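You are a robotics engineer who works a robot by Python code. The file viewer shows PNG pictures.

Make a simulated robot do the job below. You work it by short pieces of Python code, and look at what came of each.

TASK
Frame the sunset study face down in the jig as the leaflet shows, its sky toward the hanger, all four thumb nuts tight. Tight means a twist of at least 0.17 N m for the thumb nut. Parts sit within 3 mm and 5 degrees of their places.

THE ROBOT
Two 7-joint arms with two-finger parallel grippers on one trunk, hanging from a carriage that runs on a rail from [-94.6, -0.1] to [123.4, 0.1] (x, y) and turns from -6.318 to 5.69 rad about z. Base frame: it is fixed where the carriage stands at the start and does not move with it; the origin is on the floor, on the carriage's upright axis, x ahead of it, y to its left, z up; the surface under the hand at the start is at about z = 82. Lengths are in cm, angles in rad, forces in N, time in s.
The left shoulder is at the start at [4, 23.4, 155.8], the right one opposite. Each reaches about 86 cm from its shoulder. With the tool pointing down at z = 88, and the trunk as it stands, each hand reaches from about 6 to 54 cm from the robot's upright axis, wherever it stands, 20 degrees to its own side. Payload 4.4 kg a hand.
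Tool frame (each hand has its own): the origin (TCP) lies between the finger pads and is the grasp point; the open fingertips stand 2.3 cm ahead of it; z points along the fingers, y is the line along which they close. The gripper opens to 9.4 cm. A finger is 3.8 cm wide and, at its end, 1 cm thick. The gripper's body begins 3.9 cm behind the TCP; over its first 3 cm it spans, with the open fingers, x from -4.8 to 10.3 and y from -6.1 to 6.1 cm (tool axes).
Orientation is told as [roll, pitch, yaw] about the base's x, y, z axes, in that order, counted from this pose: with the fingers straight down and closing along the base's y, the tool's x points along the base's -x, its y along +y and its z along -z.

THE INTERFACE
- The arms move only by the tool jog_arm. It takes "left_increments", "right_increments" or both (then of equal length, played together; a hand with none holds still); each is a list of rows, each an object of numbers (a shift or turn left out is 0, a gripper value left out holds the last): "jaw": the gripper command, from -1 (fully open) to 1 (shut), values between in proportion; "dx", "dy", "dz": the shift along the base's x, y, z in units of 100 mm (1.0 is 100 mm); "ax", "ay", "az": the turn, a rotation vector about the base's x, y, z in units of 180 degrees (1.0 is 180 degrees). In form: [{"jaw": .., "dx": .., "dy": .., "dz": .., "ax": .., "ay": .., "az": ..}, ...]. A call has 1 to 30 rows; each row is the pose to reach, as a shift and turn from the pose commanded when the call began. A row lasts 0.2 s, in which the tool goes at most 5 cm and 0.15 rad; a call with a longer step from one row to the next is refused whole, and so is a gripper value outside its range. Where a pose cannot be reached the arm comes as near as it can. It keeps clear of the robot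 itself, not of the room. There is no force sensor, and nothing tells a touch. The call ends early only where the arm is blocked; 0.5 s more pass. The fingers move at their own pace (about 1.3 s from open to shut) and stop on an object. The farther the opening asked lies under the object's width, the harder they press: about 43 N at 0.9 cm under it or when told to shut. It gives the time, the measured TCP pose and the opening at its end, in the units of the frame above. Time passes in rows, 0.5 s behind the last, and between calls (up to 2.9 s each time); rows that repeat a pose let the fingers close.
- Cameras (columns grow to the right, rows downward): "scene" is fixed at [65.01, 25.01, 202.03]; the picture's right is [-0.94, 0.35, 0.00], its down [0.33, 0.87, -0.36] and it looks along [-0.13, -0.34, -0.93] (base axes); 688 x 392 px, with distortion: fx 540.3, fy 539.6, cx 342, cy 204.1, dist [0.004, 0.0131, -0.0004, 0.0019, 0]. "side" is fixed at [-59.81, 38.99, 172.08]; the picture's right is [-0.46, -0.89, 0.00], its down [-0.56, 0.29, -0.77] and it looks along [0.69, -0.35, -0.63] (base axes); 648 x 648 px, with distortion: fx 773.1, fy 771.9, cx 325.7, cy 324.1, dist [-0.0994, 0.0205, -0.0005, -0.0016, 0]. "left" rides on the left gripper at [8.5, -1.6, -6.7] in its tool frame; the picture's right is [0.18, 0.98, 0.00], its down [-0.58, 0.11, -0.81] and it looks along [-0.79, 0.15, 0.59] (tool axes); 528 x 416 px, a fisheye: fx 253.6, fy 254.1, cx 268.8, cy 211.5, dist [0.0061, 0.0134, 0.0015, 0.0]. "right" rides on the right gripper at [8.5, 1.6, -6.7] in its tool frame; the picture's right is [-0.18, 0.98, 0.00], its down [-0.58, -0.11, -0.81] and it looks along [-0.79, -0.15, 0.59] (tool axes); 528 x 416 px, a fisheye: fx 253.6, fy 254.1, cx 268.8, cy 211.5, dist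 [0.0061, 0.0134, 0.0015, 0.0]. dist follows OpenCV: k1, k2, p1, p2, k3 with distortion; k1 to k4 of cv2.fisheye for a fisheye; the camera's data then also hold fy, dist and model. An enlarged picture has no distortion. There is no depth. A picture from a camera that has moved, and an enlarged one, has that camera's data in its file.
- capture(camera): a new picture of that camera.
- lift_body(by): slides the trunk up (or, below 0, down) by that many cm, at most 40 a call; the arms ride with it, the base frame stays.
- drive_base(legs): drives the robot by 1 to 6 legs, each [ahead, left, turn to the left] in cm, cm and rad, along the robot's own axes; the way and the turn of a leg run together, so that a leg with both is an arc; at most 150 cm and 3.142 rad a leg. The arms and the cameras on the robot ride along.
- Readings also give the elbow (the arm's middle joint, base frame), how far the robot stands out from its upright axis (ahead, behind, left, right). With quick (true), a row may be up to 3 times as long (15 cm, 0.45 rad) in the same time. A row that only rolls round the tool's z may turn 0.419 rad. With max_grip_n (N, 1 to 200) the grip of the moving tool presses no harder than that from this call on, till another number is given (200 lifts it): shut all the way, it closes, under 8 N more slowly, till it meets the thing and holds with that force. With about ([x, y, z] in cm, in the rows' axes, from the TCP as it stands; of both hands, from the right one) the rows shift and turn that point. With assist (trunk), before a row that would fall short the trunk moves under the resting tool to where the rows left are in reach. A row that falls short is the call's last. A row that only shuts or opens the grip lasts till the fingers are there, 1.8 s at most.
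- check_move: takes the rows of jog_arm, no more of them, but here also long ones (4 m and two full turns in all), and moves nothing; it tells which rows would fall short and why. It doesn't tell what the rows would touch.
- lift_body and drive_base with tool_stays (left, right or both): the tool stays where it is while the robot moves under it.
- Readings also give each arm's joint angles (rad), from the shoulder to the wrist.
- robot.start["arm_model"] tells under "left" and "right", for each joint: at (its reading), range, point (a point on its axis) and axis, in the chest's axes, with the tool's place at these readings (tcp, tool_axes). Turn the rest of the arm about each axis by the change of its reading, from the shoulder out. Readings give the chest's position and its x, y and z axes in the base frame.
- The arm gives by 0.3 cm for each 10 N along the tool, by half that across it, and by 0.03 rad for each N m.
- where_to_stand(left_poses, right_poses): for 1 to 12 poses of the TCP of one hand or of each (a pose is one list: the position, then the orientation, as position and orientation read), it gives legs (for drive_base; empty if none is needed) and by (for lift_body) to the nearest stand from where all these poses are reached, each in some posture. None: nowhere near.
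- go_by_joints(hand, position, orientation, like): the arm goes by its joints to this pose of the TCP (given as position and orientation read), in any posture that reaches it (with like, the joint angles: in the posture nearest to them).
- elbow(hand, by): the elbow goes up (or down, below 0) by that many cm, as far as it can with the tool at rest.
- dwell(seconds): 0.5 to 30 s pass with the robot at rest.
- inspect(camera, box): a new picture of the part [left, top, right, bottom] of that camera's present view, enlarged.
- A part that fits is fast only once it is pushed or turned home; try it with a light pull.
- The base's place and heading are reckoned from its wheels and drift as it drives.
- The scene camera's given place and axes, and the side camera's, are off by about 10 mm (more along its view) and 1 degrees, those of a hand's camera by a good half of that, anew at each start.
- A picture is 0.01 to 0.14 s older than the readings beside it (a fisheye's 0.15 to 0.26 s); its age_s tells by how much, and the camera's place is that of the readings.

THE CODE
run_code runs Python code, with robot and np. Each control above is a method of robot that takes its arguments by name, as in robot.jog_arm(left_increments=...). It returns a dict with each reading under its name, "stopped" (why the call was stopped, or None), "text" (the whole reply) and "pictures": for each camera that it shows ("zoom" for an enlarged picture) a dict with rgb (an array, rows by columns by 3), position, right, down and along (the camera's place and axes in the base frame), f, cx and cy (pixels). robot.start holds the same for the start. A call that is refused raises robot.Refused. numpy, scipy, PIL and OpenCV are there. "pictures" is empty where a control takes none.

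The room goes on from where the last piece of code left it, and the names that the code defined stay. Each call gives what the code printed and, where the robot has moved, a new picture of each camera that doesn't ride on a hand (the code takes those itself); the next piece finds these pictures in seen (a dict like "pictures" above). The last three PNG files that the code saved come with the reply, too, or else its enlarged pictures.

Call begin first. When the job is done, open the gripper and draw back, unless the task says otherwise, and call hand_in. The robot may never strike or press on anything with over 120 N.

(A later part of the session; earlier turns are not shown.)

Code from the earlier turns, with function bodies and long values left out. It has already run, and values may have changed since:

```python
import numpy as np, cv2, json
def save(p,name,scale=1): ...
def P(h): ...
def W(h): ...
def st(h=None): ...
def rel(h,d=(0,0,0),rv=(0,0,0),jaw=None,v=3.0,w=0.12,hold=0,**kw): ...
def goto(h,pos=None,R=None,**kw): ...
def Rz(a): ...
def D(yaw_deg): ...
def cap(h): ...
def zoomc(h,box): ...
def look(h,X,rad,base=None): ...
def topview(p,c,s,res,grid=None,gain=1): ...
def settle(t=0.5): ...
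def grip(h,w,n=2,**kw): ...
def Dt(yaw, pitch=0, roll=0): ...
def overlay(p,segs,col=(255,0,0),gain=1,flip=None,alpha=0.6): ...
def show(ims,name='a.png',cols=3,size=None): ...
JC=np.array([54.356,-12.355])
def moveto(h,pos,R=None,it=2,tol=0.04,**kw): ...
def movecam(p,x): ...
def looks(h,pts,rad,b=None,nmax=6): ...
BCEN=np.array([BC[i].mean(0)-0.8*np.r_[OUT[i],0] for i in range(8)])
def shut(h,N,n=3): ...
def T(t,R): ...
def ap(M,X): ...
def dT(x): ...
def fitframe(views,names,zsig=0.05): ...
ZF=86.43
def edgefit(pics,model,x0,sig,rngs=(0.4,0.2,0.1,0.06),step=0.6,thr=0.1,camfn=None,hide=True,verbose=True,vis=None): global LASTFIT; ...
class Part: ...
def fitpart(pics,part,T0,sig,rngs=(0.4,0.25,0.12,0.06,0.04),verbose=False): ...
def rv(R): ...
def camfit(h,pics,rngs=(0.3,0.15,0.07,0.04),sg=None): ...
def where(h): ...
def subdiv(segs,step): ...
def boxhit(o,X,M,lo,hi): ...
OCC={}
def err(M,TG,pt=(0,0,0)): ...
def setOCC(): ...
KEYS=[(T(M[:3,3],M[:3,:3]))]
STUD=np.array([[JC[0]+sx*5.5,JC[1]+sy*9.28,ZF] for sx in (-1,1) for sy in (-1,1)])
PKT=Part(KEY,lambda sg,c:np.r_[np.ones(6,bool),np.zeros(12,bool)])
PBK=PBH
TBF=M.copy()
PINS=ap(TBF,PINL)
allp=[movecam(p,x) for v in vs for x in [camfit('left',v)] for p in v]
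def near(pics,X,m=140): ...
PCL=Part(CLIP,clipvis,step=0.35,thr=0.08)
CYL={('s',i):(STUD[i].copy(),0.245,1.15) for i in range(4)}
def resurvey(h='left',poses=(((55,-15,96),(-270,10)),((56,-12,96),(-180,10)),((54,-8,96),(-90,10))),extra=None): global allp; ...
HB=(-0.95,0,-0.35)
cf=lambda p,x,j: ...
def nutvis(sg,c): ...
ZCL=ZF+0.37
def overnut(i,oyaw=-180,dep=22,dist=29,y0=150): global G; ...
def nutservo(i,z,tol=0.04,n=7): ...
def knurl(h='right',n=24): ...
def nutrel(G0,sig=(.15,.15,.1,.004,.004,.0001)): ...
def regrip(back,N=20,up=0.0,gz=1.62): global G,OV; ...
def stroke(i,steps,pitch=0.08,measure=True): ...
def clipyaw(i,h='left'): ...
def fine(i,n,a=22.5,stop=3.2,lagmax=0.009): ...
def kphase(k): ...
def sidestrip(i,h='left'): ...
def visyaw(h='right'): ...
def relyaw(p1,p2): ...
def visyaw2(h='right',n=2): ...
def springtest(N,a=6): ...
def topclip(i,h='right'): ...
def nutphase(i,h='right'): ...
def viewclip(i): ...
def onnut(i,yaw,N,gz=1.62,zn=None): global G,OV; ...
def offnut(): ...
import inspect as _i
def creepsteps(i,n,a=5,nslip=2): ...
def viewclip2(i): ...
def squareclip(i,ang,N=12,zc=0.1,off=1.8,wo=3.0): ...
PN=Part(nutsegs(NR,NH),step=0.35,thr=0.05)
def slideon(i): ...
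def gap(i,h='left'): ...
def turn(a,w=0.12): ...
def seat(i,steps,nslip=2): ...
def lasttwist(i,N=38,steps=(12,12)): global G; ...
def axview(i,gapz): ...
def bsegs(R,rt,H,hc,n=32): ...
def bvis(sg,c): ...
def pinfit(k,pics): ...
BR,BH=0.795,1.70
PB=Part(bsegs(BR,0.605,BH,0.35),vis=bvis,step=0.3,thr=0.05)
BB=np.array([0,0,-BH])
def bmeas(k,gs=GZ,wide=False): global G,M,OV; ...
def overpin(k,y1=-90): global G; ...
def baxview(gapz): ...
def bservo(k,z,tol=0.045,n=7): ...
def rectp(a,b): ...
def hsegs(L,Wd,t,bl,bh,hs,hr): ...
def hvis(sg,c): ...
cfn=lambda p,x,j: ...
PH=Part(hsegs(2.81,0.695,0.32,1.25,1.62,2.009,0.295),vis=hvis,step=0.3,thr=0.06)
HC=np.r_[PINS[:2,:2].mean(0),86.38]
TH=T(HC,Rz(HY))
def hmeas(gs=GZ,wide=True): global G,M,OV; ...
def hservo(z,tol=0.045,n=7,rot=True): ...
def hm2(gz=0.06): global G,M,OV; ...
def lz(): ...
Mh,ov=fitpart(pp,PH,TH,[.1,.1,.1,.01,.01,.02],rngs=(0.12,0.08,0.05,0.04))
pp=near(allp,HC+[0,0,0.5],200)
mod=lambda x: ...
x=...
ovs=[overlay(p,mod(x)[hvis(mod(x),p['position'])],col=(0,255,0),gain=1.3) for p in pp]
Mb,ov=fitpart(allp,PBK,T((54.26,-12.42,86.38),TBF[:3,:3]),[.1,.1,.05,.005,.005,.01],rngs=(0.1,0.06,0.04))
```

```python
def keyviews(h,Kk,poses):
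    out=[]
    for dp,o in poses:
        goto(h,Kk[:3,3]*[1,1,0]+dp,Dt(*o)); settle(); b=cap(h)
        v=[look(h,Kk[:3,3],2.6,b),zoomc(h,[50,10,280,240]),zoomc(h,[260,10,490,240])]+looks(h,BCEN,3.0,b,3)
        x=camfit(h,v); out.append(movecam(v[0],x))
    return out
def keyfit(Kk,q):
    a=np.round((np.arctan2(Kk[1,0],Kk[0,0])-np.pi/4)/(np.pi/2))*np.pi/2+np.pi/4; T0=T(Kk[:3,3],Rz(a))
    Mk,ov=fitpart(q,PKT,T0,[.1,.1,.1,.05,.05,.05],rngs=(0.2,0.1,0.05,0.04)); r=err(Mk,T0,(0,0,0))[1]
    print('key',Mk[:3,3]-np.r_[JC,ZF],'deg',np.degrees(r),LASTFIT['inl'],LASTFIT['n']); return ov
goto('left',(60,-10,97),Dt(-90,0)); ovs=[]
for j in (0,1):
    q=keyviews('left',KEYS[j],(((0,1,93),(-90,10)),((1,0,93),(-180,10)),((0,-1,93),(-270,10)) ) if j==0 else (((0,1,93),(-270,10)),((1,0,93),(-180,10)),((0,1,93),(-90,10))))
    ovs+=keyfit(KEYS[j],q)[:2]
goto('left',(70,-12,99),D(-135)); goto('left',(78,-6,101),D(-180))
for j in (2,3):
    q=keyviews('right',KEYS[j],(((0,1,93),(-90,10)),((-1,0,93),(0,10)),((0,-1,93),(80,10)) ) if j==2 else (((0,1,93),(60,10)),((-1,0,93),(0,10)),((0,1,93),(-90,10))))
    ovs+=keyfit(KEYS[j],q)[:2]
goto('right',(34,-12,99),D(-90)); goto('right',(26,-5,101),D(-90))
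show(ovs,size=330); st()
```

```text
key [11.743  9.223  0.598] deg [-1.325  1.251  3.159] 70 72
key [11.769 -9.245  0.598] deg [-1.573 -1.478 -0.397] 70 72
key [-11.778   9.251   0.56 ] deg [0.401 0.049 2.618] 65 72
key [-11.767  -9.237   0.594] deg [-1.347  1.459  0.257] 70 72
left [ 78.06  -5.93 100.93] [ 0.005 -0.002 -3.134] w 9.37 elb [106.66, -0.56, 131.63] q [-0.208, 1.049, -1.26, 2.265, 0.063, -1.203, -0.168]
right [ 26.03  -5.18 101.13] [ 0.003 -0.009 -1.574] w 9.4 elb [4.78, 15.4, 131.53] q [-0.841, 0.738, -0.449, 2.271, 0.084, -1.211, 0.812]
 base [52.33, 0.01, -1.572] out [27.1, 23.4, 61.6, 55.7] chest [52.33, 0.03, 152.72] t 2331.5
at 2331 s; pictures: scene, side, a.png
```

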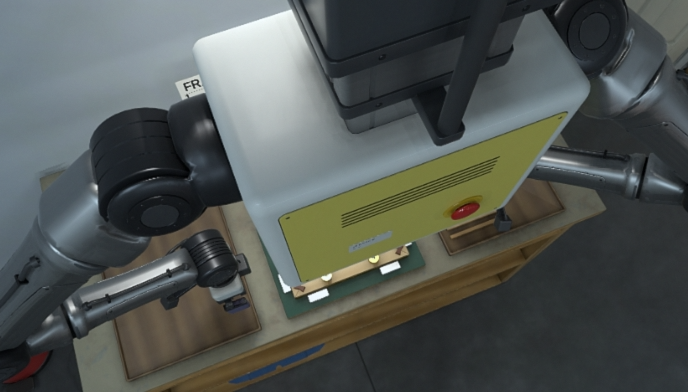

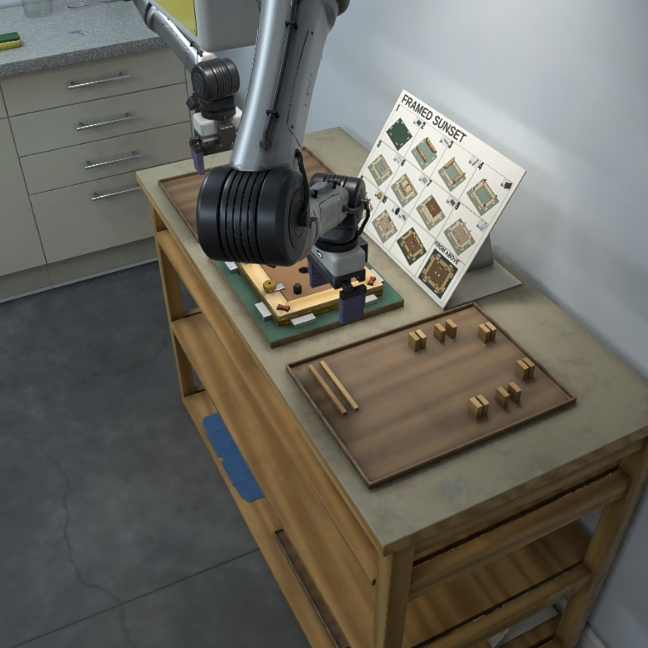

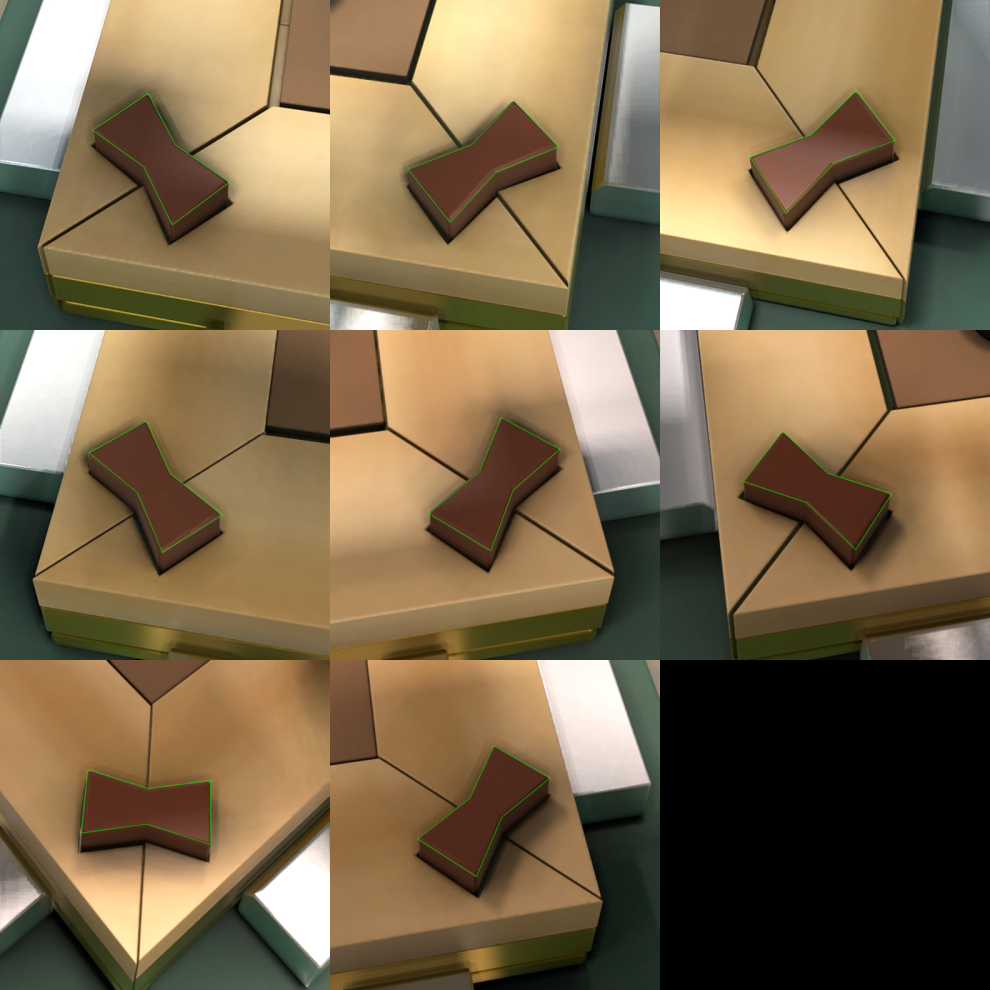

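```python
def squarekey(h,c,yaw):
    R=D(yaw); t=np.r_[c[:2],ZF+2.3+0.17]
    grip(h,2.8,max_grip_n=6); goto(h,t+[0,0,4],R); moveto(h,t+[0,0,2.0],R,it=1,v=1)
    for k,zo in enumerate((0.7,0.0,0.0,0,0)):
        tt,Rr,_=where(h); d=t+[0,0,zo]-tt; print('   ',d,'%.2f'%(P(h)[2]-t[2]))
        if zo==0 and np.abs(d).max()<0.07 or k==4: break
        if k==2 and d[2]<-0.2: rel(h,(0,0,3),v=1); raise RuntimeError('blocked')
        rel(h,d*(1 if k<2 else 0.85),rv(R@Rr.T) if zo else (0,0,0),v=0.4,hold=2)
    print(' w',shut(h,6)); grip(h,2.8,n=3); settle(); rel(h,(0,0,4),v=1,hold=1); grip(h,9.42,max_grip_n=25)
goto('right',(38,-4,97),D(-135))
squarekey('right',np.r_[JC+[-11.775,9.25]],-135)
q=keyviews('right',KEYS[2],(((0,1,93),(-90,10)),((-1,0,93),(0,10)),((0,-1,93),(80,10)))); ovs=keyfit(KEYS[2],q)[:2]
goto('right',(34,-6,99),D(0)); goto('right',(26,-5,101),D(-90))
goto('left',(70,-4,97),D(-225))
squarekey('left',np.r_[JC+[11.755,9.23]],-225)
q=keyviews('left',KEYS[0],(((0,-1,93),(-270,10)),((1,0,93),(-180,10)),((0,1,93),(-90,10)))); ovs+=keyfit(KEYS[0],q)[:2]
goto('left',(70,-6,99),D(-135)); goto('left',(78,-6,101),D(-180))
show(ovs,size=330); st()
```

```text
[ 0.254  0.004 -1.226] 1.91
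    [-0.137 -0.017 -0.607] 0.62
    [ 0.04   0.066 -0.054] 0.08
 w 1.14
key [-11.787   9.27    0.6  ] deg [-1.045 -0.624 -0.024] 67 70
    [-0.033  0.167 -1.414] 2.03
    [-0.144 -0.042 -0.671] 0.64
    [0.05  0.039 0.043] -0.04
 w 1.11
key [11.768  9.217  0.612] deg [-2.252  0.341  0.117] 67 72
left [ 78.18  -5.76 101.02] [ 0.004 -0.003 -3.14 ] w 9.4 elb [106.42, 2.24, 131.76] q [-0.356, 1.025, -1.086, 2.269, 0.066, -1.208, -0.269]
right [ 26.01  -5.17 101.05] [-0.002  0.004 -1.563] w 9.41 elb [0.19, 9.26, 131.83] q [-0.661, 0.916, -0.717, 2.271, 0.077, -1.208, 1.059]
 base [52.33, 0.01, -1.572] out [27.1, 16.4, 61.5, 59.9] chest [52.41, 0.1, 152.64] t 2399.4
at 2399 s; pictures: scene, side, a.png
```

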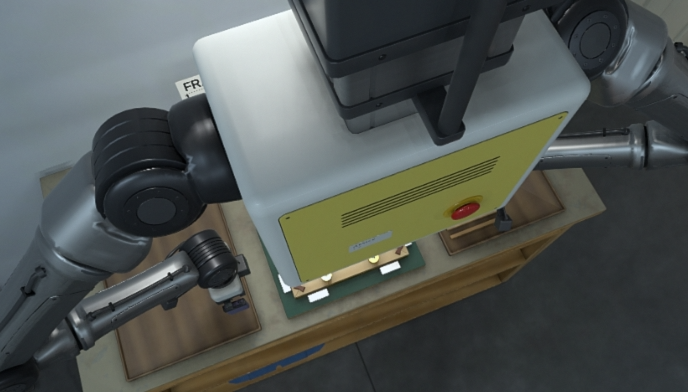

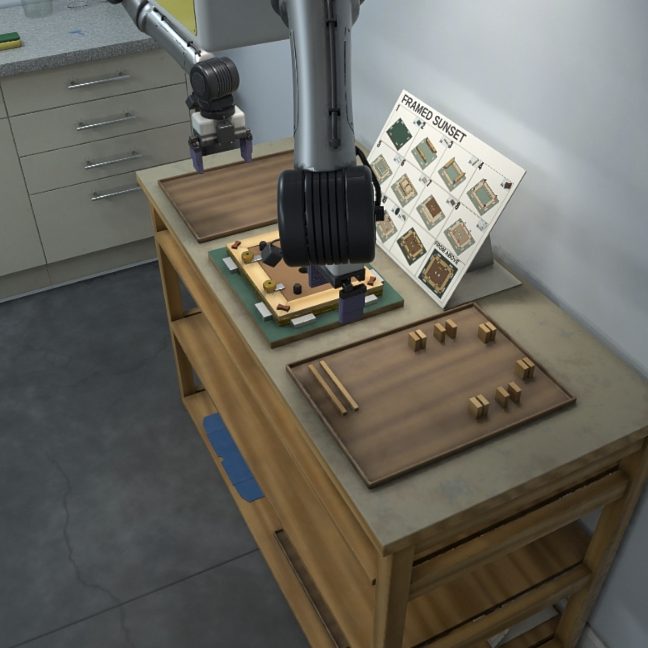

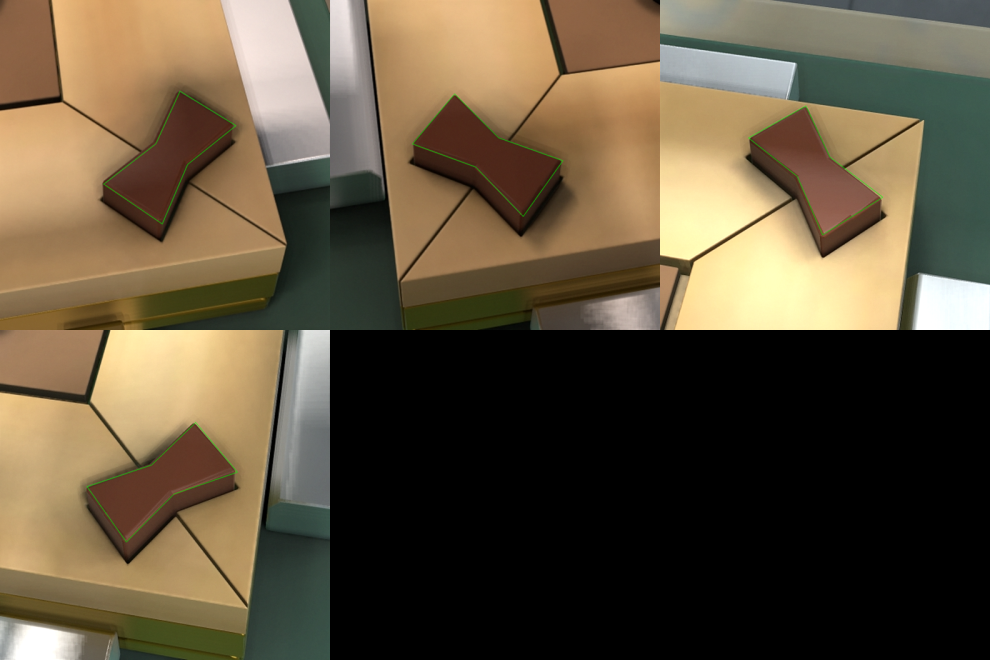

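```python
goto('right',(46,-4,96),D(-124))
onnut(1,-124,25)
p0,_=kphase(knurl()); tot=0
for a in (6,6,6,6,6):
    rel('right',(0,0,0),(0,0,-np.radians(a)),w=0.1,hold=1); p,am=kphase(knurl()); sl=(p-p0+7.5)%15-7.5; p0=p; tot+=sl
    print(a,'slip %.1f total %.1f amp %.1f w %.2f'%(sl,tot,am,W('right')))
offnut()
goto('right',(STUD[1][0],STUD[1][1]-3,95),D(-20))
a,im,k=viewclip(1); show([im])
```

```text
on nut [ 0.029 -0.017 -0.047] G [0.029 0.014 1.57 ] w 2.36
6 slip -4.2 total -4.2 amp 1.6 w 2.36
6 slip -5.1 total -9.3 amp 1.3 w 2.37
6 slip -4.2 total -13.5 amp 1.6 w 2.37
6 slip -4.7 total -18.2 amp 1.5 w 2.34
6 slip -6.7 total -24.9 amp 1.4 w 2.33
clip 1 yaw -1.61 hole [0.041 0.007 0.054] 15 / 15
  nut 1 phase -4.9 amp 0.5
at 2426 s; pictures: scene, side, a.png
```

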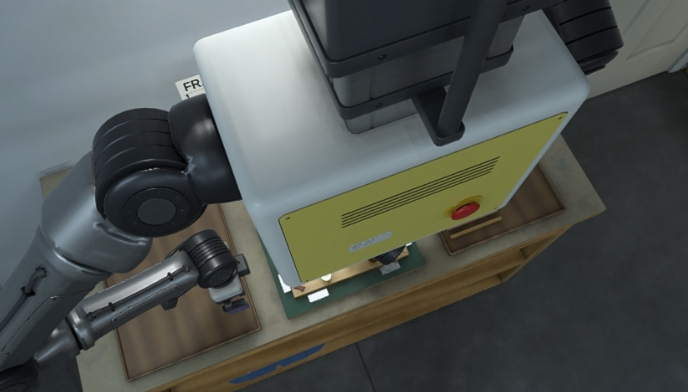

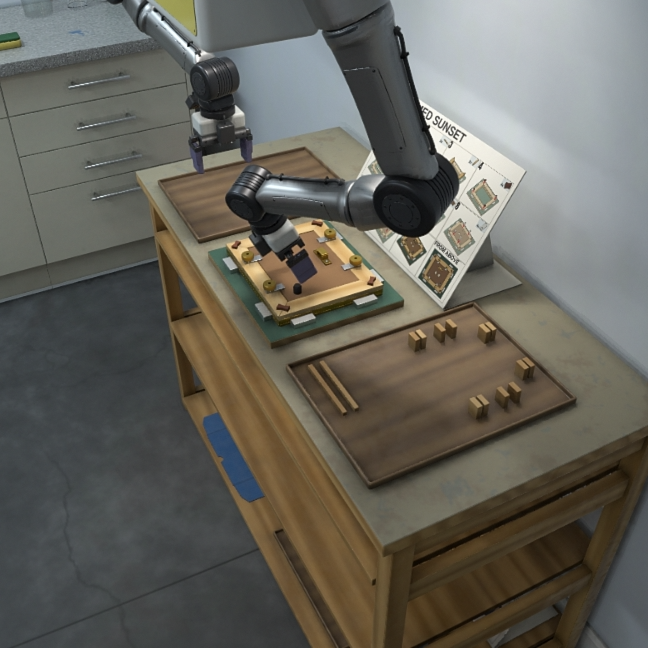

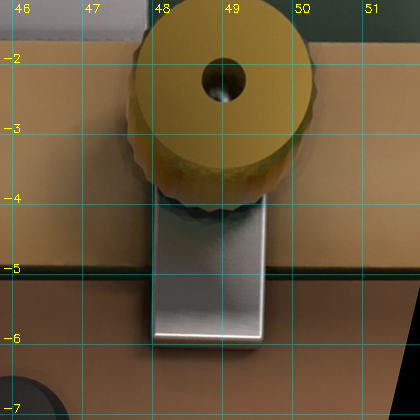

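```python
goto('right',(40,-8,98),D(0)); goto('right',(24,-5,102),D(-90))
goto('left',(66,-10,99),D(-225))
resurvey(poses=(((54.3,-8,95),(-270,12)),((56,-12,96),(-180,10)),((54,-10,96),(-90,10))),extra=np.r_[STUD+[0,0,0.5],PINS+[0,0,0.5]])
for i in range(4):
    T0=T(np.r_[STUD[i][:2],ZCL+1.4],np.eye(3)); pp=near(allp,T0[:3,3],200)
    Nn=T(np.r_[STUD[i][:2],ZCL],np.eye(3)); R=Rz(np.radians(90 if i in(0,2) else -90)); Tc=T(STUD[i]-R@np.array(HB),R); Ps,pi=subdiv(PCL.segs[:4],0.3); mod=lambda x:ap(Tc@dT(x),Ps)
    def vis(p,x):
        Pw=mod(x); v=np.ones(len(Ps),bool)
        for k in (0,1): v&=~boxhit(p['position'],Pw[:,k],Nn,(-1.25,-1.25,0.3),(1.25,1.25,1.5))
        return v
    x=edgefit(pp,mod,np.zeros(6),[.15,.15,.05,.003,.003,.1],vis=vis,step=99,thr=0.08,rngs=(0.2,0.1,0.05),verbose=False); e,r=err(Tc@dT(x),Tc,HB); print('clip',i,e,'deg %.2f'%np.degrees(r[2]),LASTFIT['inl'],LASTFIT['n'])
for Kk in KEYS: keyfit(Kk,near(allp,Kk[:3,3],200))
goto('left',(54.3,-11,106),Dt(-90,20)); settle(); zt=look('left',np.r_[JC,86.4],19)
top=topview(zt,np.r_[JC,86.4],(18,15),22,None,1.2)[::-1,::-1]
goto('left',(70,-6,104),D(-135)); goto('left',(82,-3,105),D(-180)); goto('right',(18,-3,105),D(-90)); settle(2)
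s=cap('side'); save(np.hstack([robot.start['pictures']['side']['rgb'],s['rgb']]),'b.png',1); save(np.ascontiguousarray(top),'a.png',1); st()
```

```text
inl 679 / 688
far [ -0.01  -10.896  86.413] yaw -0.0003
near [ 0.003 10.875 86.413] yaw 3.1360
mx [-13.447  -0.015  86.413] yaw -1.5717
px [13.45  -0.053 86.413] yaw 1.5701
[ 48.841 -21.544  48.844  -3.154  59.851 -21.547  59.854  -3.216]
clip 0 [ 0.06  -0.032 -0.009] deg -1.72 31 34
clip 1 [-0.002 -0.013 -0.006] deg -1.86 31 31
clip 2 [ 0.003 -0.063 -0.001] deg -1.47 43 47
clip 3 [-0.085  0.053 -0.004] deg -1.47 32 38
key [11.784  9.208  0.584] deg [-1.72   0.759  0.198] 48 48
key [11.774 -9.292  0.593] deg [ 2.434  0.424 -0.033] 24 24
key [-11.754   9.29    0.612] deg [-1.777 -2.049  0.132] 44 48
key [-11.807  -9.283   0.543] deg [-1.426  1.215  0.376] 44 48
left [ 82.05  -3.07 104.79] [ 0.005 -0.002 -3.138] w 9.4 elb [109.19, -10.32, 137.39] q [0.506, 1.176, -2.189, 2.375, -0.084, -1.148, 0.26]
right [ 18.02  -2.91 105.01] [-0.002 -0.002 -1.572] w 9.4 elb [-6.82, 0.34, 142.12] q [-0.557, 1.337, -0.991, 2.346, 0.01, -0.976, 1.438]
 base [52.33, 0.01, -1.572] out [27.1, 9.4, 64.6, 66.7] chest [52.38, 0.12, 152.67] t 2455.3
at 2455 s; pictures: scene, side, b.png, a.png
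```

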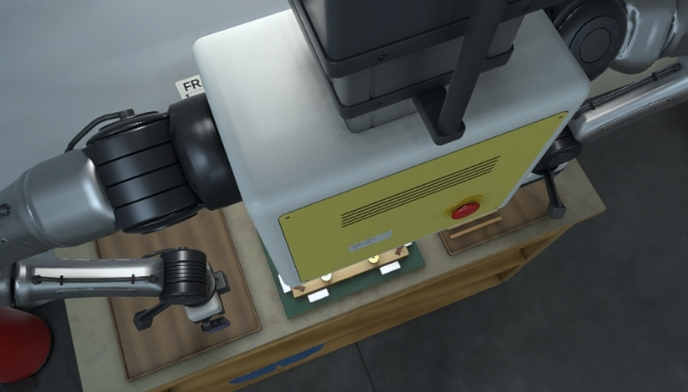

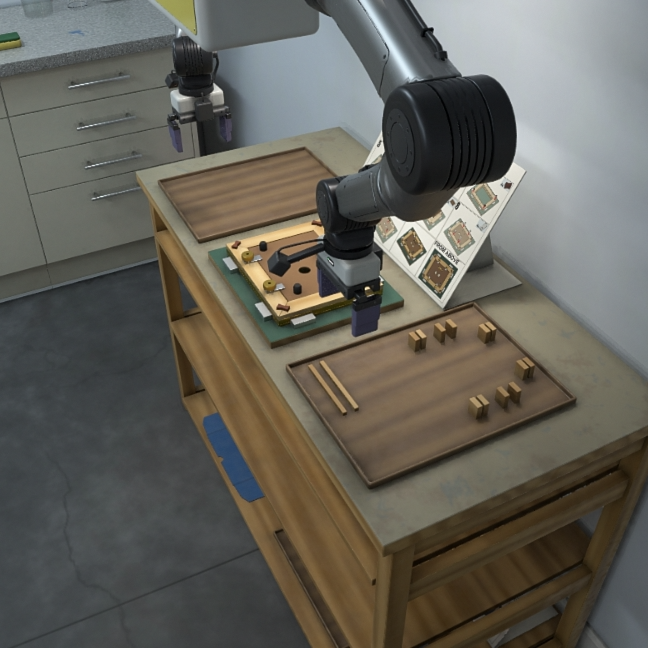

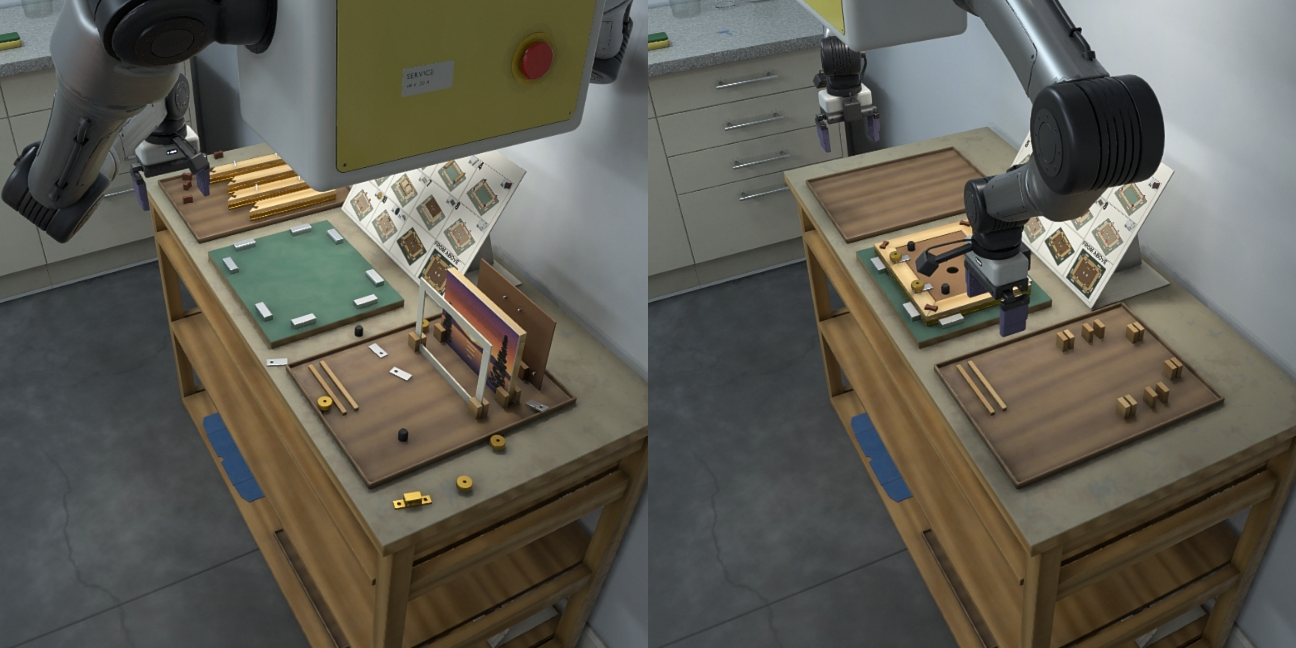

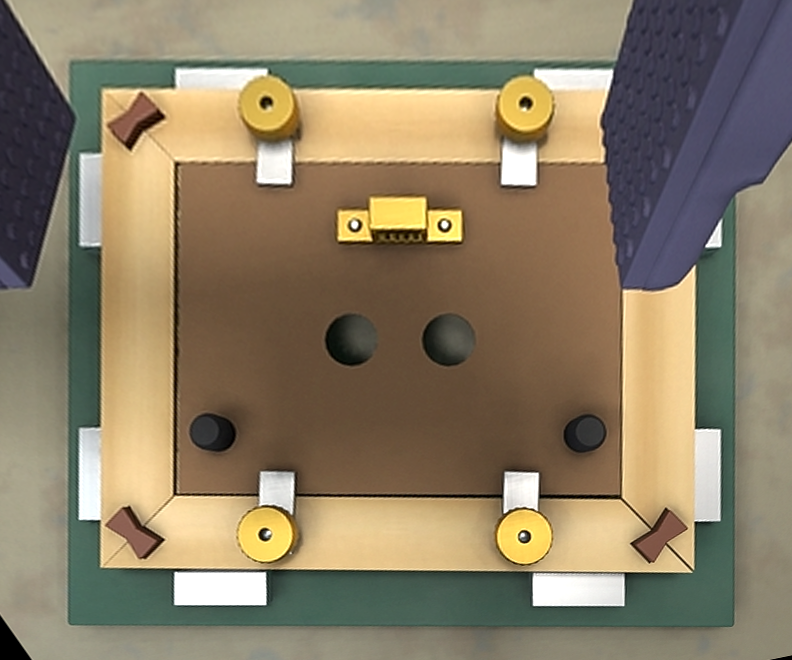

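Request:
hand_in()

```text
Handed in.
```

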